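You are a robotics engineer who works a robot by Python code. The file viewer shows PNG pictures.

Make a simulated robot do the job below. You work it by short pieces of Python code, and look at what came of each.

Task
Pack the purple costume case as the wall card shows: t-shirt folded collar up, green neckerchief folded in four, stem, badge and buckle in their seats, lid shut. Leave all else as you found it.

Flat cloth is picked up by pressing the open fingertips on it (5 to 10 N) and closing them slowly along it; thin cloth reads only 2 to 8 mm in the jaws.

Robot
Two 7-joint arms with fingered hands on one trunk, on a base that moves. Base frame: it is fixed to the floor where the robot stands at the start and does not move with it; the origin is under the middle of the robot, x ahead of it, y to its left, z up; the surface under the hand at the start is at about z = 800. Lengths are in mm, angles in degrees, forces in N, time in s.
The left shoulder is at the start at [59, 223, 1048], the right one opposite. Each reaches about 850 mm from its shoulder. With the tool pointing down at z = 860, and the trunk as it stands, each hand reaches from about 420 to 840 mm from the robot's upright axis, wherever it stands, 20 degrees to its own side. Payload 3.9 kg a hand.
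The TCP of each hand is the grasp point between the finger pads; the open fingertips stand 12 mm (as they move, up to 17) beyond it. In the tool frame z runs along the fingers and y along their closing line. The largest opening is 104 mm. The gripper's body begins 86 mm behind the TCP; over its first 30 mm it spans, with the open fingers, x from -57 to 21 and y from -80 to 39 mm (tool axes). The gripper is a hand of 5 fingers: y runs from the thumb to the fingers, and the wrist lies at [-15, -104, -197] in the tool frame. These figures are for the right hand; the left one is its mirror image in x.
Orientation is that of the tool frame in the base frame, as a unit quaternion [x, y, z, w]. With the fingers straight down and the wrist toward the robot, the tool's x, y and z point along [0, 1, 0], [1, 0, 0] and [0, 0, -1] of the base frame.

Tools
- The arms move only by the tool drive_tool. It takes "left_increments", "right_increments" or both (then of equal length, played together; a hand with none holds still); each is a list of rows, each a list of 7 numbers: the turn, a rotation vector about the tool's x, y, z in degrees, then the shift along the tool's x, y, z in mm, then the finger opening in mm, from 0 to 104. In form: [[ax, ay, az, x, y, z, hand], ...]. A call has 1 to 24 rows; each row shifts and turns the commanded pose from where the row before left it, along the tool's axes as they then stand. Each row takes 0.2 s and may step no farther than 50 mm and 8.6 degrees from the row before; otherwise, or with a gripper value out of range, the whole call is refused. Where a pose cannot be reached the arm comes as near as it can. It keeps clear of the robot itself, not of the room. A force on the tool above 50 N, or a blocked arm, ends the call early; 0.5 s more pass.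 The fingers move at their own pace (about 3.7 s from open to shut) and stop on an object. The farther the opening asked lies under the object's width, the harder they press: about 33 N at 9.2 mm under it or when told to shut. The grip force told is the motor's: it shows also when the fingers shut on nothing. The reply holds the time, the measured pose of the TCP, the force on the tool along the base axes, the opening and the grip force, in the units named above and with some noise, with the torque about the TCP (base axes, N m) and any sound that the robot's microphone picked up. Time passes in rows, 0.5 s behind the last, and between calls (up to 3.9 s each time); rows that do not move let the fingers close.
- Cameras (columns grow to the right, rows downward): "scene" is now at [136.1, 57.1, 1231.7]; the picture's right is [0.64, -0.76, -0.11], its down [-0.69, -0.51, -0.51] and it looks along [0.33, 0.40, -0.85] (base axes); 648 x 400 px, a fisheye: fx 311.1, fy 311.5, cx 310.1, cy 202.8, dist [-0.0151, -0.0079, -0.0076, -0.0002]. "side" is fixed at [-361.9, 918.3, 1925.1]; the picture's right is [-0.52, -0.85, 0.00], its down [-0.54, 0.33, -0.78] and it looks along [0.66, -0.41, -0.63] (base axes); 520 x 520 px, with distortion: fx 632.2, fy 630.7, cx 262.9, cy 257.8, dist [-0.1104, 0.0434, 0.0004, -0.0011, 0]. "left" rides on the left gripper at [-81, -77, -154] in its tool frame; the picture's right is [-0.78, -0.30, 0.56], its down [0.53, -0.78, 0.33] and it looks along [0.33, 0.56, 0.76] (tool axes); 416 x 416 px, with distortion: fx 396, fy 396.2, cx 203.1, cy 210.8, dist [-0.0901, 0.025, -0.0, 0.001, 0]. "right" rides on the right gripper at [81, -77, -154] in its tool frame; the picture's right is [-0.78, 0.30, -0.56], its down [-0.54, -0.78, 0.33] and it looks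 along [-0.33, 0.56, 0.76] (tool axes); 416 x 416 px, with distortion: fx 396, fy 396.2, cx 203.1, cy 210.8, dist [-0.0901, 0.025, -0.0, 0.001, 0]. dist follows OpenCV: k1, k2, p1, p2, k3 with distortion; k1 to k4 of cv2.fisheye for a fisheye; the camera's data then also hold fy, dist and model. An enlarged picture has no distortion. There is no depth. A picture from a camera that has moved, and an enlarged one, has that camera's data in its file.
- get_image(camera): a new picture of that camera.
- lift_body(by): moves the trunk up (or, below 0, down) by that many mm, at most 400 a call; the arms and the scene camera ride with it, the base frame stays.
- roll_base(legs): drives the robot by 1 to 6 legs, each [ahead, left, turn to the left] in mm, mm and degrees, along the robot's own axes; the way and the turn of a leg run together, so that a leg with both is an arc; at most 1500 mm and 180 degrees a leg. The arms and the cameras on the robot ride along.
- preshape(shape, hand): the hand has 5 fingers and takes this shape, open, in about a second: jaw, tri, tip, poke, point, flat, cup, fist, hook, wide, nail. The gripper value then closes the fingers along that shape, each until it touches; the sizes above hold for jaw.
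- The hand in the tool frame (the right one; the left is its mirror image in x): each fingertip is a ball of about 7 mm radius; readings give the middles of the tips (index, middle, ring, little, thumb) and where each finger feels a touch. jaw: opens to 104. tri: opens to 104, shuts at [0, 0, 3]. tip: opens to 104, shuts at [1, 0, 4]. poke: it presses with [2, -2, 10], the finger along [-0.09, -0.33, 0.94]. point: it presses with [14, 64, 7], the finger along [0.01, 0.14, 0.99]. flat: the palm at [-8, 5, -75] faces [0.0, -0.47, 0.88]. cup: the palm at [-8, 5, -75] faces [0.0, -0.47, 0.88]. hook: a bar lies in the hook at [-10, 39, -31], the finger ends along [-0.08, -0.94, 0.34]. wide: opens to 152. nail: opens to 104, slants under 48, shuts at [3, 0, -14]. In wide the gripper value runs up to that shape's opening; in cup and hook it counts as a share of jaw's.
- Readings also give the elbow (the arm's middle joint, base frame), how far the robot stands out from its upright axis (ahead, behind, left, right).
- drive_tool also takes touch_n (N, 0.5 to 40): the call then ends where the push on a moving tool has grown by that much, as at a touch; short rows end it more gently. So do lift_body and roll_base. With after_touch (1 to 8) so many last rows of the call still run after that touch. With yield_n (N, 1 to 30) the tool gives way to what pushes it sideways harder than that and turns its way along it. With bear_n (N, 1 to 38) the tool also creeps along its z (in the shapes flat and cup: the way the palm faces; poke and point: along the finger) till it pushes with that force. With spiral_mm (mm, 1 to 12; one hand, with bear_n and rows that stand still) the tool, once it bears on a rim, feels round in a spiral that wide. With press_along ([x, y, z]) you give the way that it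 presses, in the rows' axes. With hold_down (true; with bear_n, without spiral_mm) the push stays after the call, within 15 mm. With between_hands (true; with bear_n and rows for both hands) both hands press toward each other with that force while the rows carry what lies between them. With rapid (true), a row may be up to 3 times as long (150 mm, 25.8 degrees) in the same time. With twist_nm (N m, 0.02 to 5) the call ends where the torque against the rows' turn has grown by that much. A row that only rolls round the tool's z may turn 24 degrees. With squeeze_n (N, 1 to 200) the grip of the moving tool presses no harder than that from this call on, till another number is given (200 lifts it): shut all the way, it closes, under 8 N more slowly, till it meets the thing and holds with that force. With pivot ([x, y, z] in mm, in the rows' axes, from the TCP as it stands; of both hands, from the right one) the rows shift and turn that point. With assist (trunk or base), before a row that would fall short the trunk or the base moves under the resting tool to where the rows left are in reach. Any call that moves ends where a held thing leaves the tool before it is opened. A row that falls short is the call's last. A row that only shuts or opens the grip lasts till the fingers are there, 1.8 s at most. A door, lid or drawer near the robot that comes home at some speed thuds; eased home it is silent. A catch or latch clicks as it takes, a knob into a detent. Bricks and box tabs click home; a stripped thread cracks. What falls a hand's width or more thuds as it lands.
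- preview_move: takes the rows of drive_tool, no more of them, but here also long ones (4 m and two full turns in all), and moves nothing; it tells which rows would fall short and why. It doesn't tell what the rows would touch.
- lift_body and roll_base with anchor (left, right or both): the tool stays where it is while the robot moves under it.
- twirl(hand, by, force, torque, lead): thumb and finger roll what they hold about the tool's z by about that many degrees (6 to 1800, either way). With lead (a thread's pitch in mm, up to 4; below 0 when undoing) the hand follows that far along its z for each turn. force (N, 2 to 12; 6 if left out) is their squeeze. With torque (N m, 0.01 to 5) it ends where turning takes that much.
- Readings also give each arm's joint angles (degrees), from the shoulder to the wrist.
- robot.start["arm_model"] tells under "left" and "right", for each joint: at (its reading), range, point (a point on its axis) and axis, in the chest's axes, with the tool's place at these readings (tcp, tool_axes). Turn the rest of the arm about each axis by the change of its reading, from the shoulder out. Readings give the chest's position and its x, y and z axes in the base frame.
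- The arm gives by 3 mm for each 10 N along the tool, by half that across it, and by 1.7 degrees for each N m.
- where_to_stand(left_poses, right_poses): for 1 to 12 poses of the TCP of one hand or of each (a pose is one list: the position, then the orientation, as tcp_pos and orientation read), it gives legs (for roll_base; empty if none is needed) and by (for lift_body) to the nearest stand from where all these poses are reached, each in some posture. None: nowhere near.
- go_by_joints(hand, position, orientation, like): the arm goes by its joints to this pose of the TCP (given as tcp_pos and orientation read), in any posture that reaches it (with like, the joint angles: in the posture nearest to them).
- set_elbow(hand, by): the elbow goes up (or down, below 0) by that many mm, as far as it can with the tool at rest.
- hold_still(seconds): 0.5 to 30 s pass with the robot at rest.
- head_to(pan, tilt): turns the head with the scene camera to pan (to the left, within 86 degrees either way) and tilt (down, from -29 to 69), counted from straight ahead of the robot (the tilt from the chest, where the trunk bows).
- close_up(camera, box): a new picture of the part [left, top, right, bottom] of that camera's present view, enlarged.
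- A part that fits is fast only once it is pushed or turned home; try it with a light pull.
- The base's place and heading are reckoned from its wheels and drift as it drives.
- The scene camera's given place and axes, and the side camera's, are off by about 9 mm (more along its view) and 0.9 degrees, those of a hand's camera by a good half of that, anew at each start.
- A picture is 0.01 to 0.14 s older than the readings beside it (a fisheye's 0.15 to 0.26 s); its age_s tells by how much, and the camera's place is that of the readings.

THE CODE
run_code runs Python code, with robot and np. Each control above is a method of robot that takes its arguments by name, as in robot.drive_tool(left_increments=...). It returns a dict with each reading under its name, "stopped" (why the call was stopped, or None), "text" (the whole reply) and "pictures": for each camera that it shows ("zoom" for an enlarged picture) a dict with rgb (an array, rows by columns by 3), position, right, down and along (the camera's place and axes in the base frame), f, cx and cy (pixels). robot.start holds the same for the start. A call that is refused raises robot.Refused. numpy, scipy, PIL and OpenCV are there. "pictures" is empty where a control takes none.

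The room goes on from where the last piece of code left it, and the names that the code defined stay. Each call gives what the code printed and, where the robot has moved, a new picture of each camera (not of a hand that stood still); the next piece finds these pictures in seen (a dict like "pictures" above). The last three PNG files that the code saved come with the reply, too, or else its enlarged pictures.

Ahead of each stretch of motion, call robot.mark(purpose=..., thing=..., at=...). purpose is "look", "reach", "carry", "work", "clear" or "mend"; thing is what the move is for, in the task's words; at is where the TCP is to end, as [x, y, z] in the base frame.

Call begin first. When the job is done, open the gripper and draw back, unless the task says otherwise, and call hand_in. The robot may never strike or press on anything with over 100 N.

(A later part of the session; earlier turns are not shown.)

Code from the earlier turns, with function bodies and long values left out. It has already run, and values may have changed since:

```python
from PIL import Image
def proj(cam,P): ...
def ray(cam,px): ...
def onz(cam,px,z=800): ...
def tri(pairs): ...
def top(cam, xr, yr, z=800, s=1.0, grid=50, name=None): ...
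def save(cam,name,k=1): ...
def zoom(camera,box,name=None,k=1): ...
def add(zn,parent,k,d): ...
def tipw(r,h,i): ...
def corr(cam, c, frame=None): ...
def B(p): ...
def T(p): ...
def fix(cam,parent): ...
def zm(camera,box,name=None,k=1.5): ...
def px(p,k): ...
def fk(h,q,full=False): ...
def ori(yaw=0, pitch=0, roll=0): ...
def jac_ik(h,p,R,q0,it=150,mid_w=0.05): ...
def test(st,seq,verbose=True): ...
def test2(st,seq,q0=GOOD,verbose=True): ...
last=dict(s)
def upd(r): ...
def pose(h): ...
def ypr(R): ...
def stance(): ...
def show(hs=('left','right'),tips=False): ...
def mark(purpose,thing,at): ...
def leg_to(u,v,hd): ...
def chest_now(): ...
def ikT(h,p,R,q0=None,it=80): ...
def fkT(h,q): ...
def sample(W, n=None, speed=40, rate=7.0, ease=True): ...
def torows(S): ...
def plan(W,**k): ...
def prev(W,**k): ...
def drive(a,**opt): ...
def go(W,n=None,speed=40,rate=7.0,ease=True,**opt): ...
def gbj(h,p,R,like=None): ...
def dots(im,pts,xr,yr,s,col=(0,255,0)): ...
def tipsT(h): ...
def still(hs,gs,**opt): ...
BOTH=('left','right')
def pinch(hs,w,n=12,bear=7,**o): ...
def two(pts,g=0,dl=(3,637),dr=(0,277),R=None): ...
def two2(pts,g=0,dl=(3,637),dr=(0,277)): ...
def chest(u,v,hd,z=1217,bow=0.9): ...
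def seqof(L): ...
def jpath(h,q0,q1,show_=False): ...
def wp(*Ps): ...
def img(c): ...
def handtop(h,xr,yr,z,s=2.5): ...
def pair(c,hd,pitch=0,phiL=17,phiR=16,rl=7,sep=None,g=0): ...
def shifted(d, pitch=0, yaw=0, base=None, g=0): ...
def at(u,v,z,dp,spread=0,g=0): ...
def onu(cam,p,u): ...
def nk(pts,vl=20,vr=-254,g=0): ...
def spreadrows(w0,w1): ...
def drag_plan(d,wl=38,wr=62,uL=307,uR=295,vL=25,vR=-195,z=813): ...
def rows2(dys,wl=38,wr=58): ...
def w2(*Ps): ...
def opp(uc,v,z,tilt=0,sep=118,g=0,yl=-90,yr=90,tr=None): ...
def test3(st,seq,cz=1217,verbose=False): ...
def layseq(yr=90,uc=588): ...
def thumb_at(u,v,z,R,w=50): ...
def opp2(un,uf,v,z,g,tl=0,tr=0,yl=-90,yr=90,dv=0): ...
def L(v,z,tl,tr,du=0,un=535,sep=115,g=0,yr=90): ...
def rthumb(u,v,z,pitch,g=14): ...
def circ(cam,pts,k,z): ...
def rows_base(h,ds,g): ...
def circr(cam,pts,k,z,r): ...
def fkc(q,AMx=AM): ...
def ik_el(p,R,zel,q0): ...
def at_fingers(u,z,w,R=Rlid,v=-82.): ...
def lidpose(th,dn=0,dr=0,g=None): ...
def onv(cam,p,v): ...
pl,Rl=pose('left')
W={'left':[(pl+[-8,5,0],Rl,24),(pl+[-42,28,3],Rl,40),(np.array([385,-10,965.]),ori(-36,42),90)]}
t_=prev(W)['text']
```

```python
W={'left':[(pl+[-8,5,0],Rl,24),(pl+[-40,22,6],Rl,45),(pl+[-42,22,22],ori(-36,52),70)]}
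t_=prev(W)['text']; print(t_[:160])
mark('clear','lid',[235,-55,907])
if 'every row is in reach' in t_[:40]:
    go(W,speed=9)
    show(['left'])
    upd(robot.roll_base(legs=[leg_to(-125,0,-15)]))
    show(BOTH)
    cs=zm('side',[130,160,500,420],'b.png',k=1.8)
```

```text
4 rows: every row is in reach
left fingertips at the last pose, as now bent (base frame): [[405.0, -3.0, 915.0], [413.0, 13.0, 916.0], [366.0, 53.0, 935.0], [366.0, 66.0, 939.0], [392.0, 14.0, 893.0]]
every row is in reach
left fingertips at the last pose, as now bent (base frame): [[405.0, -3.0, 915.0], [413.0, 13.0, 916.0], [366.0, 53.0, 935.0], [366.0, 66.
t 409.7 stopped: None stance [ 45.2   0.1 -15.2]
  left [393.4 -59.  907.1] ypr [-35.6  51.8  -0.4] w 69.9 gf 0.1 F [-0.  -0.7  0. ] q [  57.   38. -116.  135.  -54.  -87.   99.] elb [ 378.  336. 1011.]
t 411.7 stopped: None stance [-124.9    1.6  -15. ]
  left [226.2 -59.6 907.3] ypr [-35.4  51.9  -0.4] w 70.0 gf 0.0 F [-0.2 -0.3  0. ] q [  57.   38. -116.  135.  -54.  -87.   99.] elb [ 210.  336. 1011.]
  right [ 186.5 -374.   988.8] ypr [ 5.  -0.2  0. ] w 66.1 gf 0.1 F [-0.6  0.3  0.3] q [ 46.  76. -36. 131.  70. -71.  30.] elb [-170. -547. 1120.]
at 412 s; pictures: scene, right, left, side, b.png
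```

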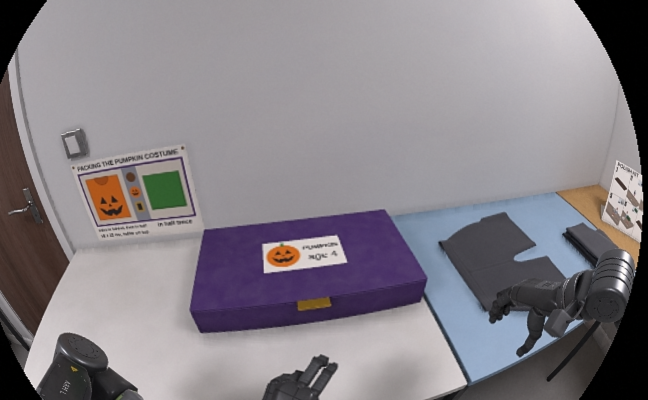

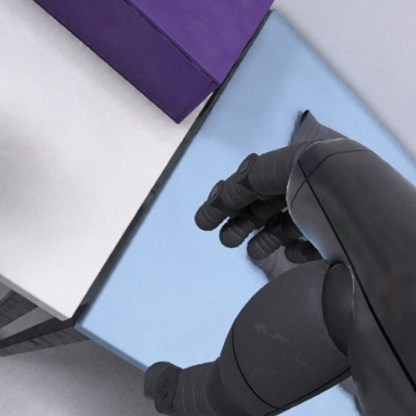

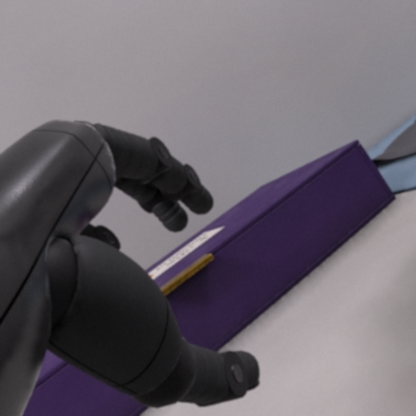

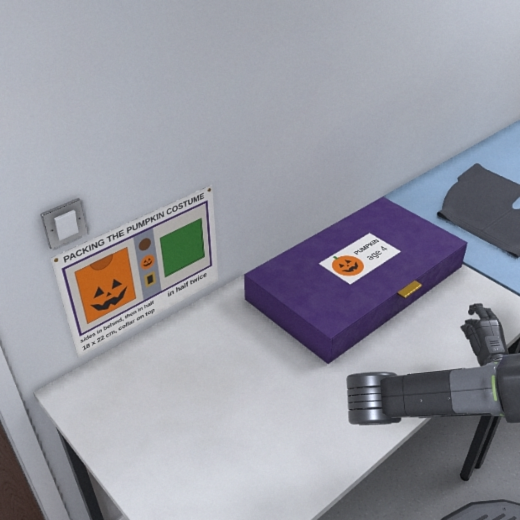

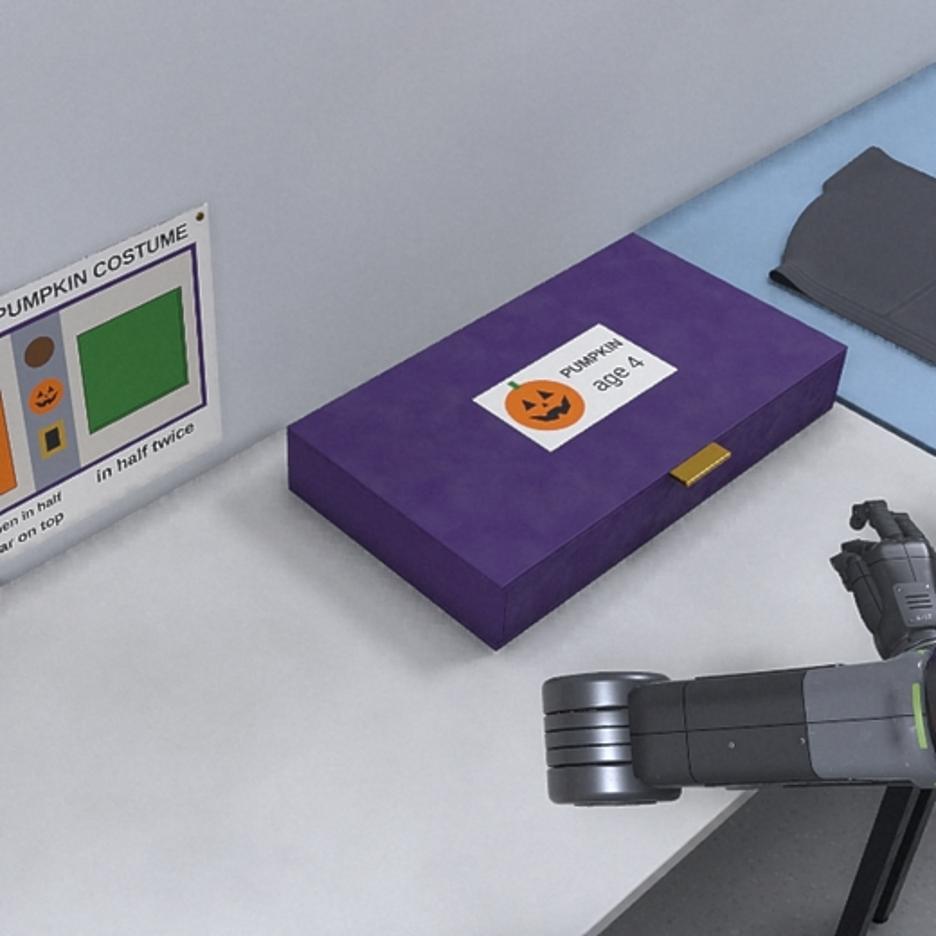

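```python
a0=robot.start['pictures']['side']['rgb']; a1=robot.get_image(camera='side')['pictures']['side']['rgb']
Image.fromarray(np.hstack([a0,a1]).astype(np.uint8)).resize((1560,780)).save('a.png')
```

```text
at 412 s; pictures: a.png
```

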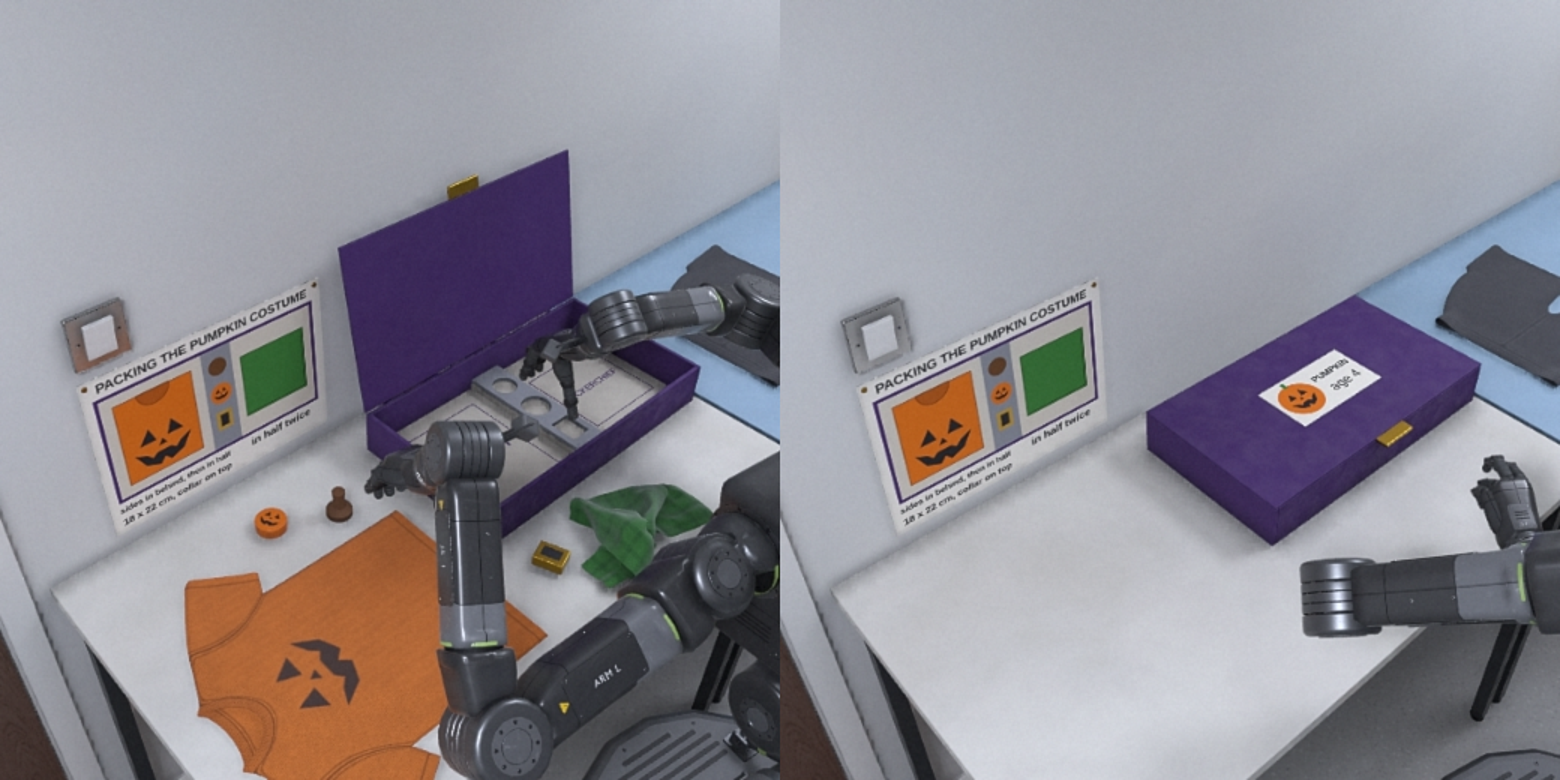

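Request:
hand_in()

```text
Handed in.
```

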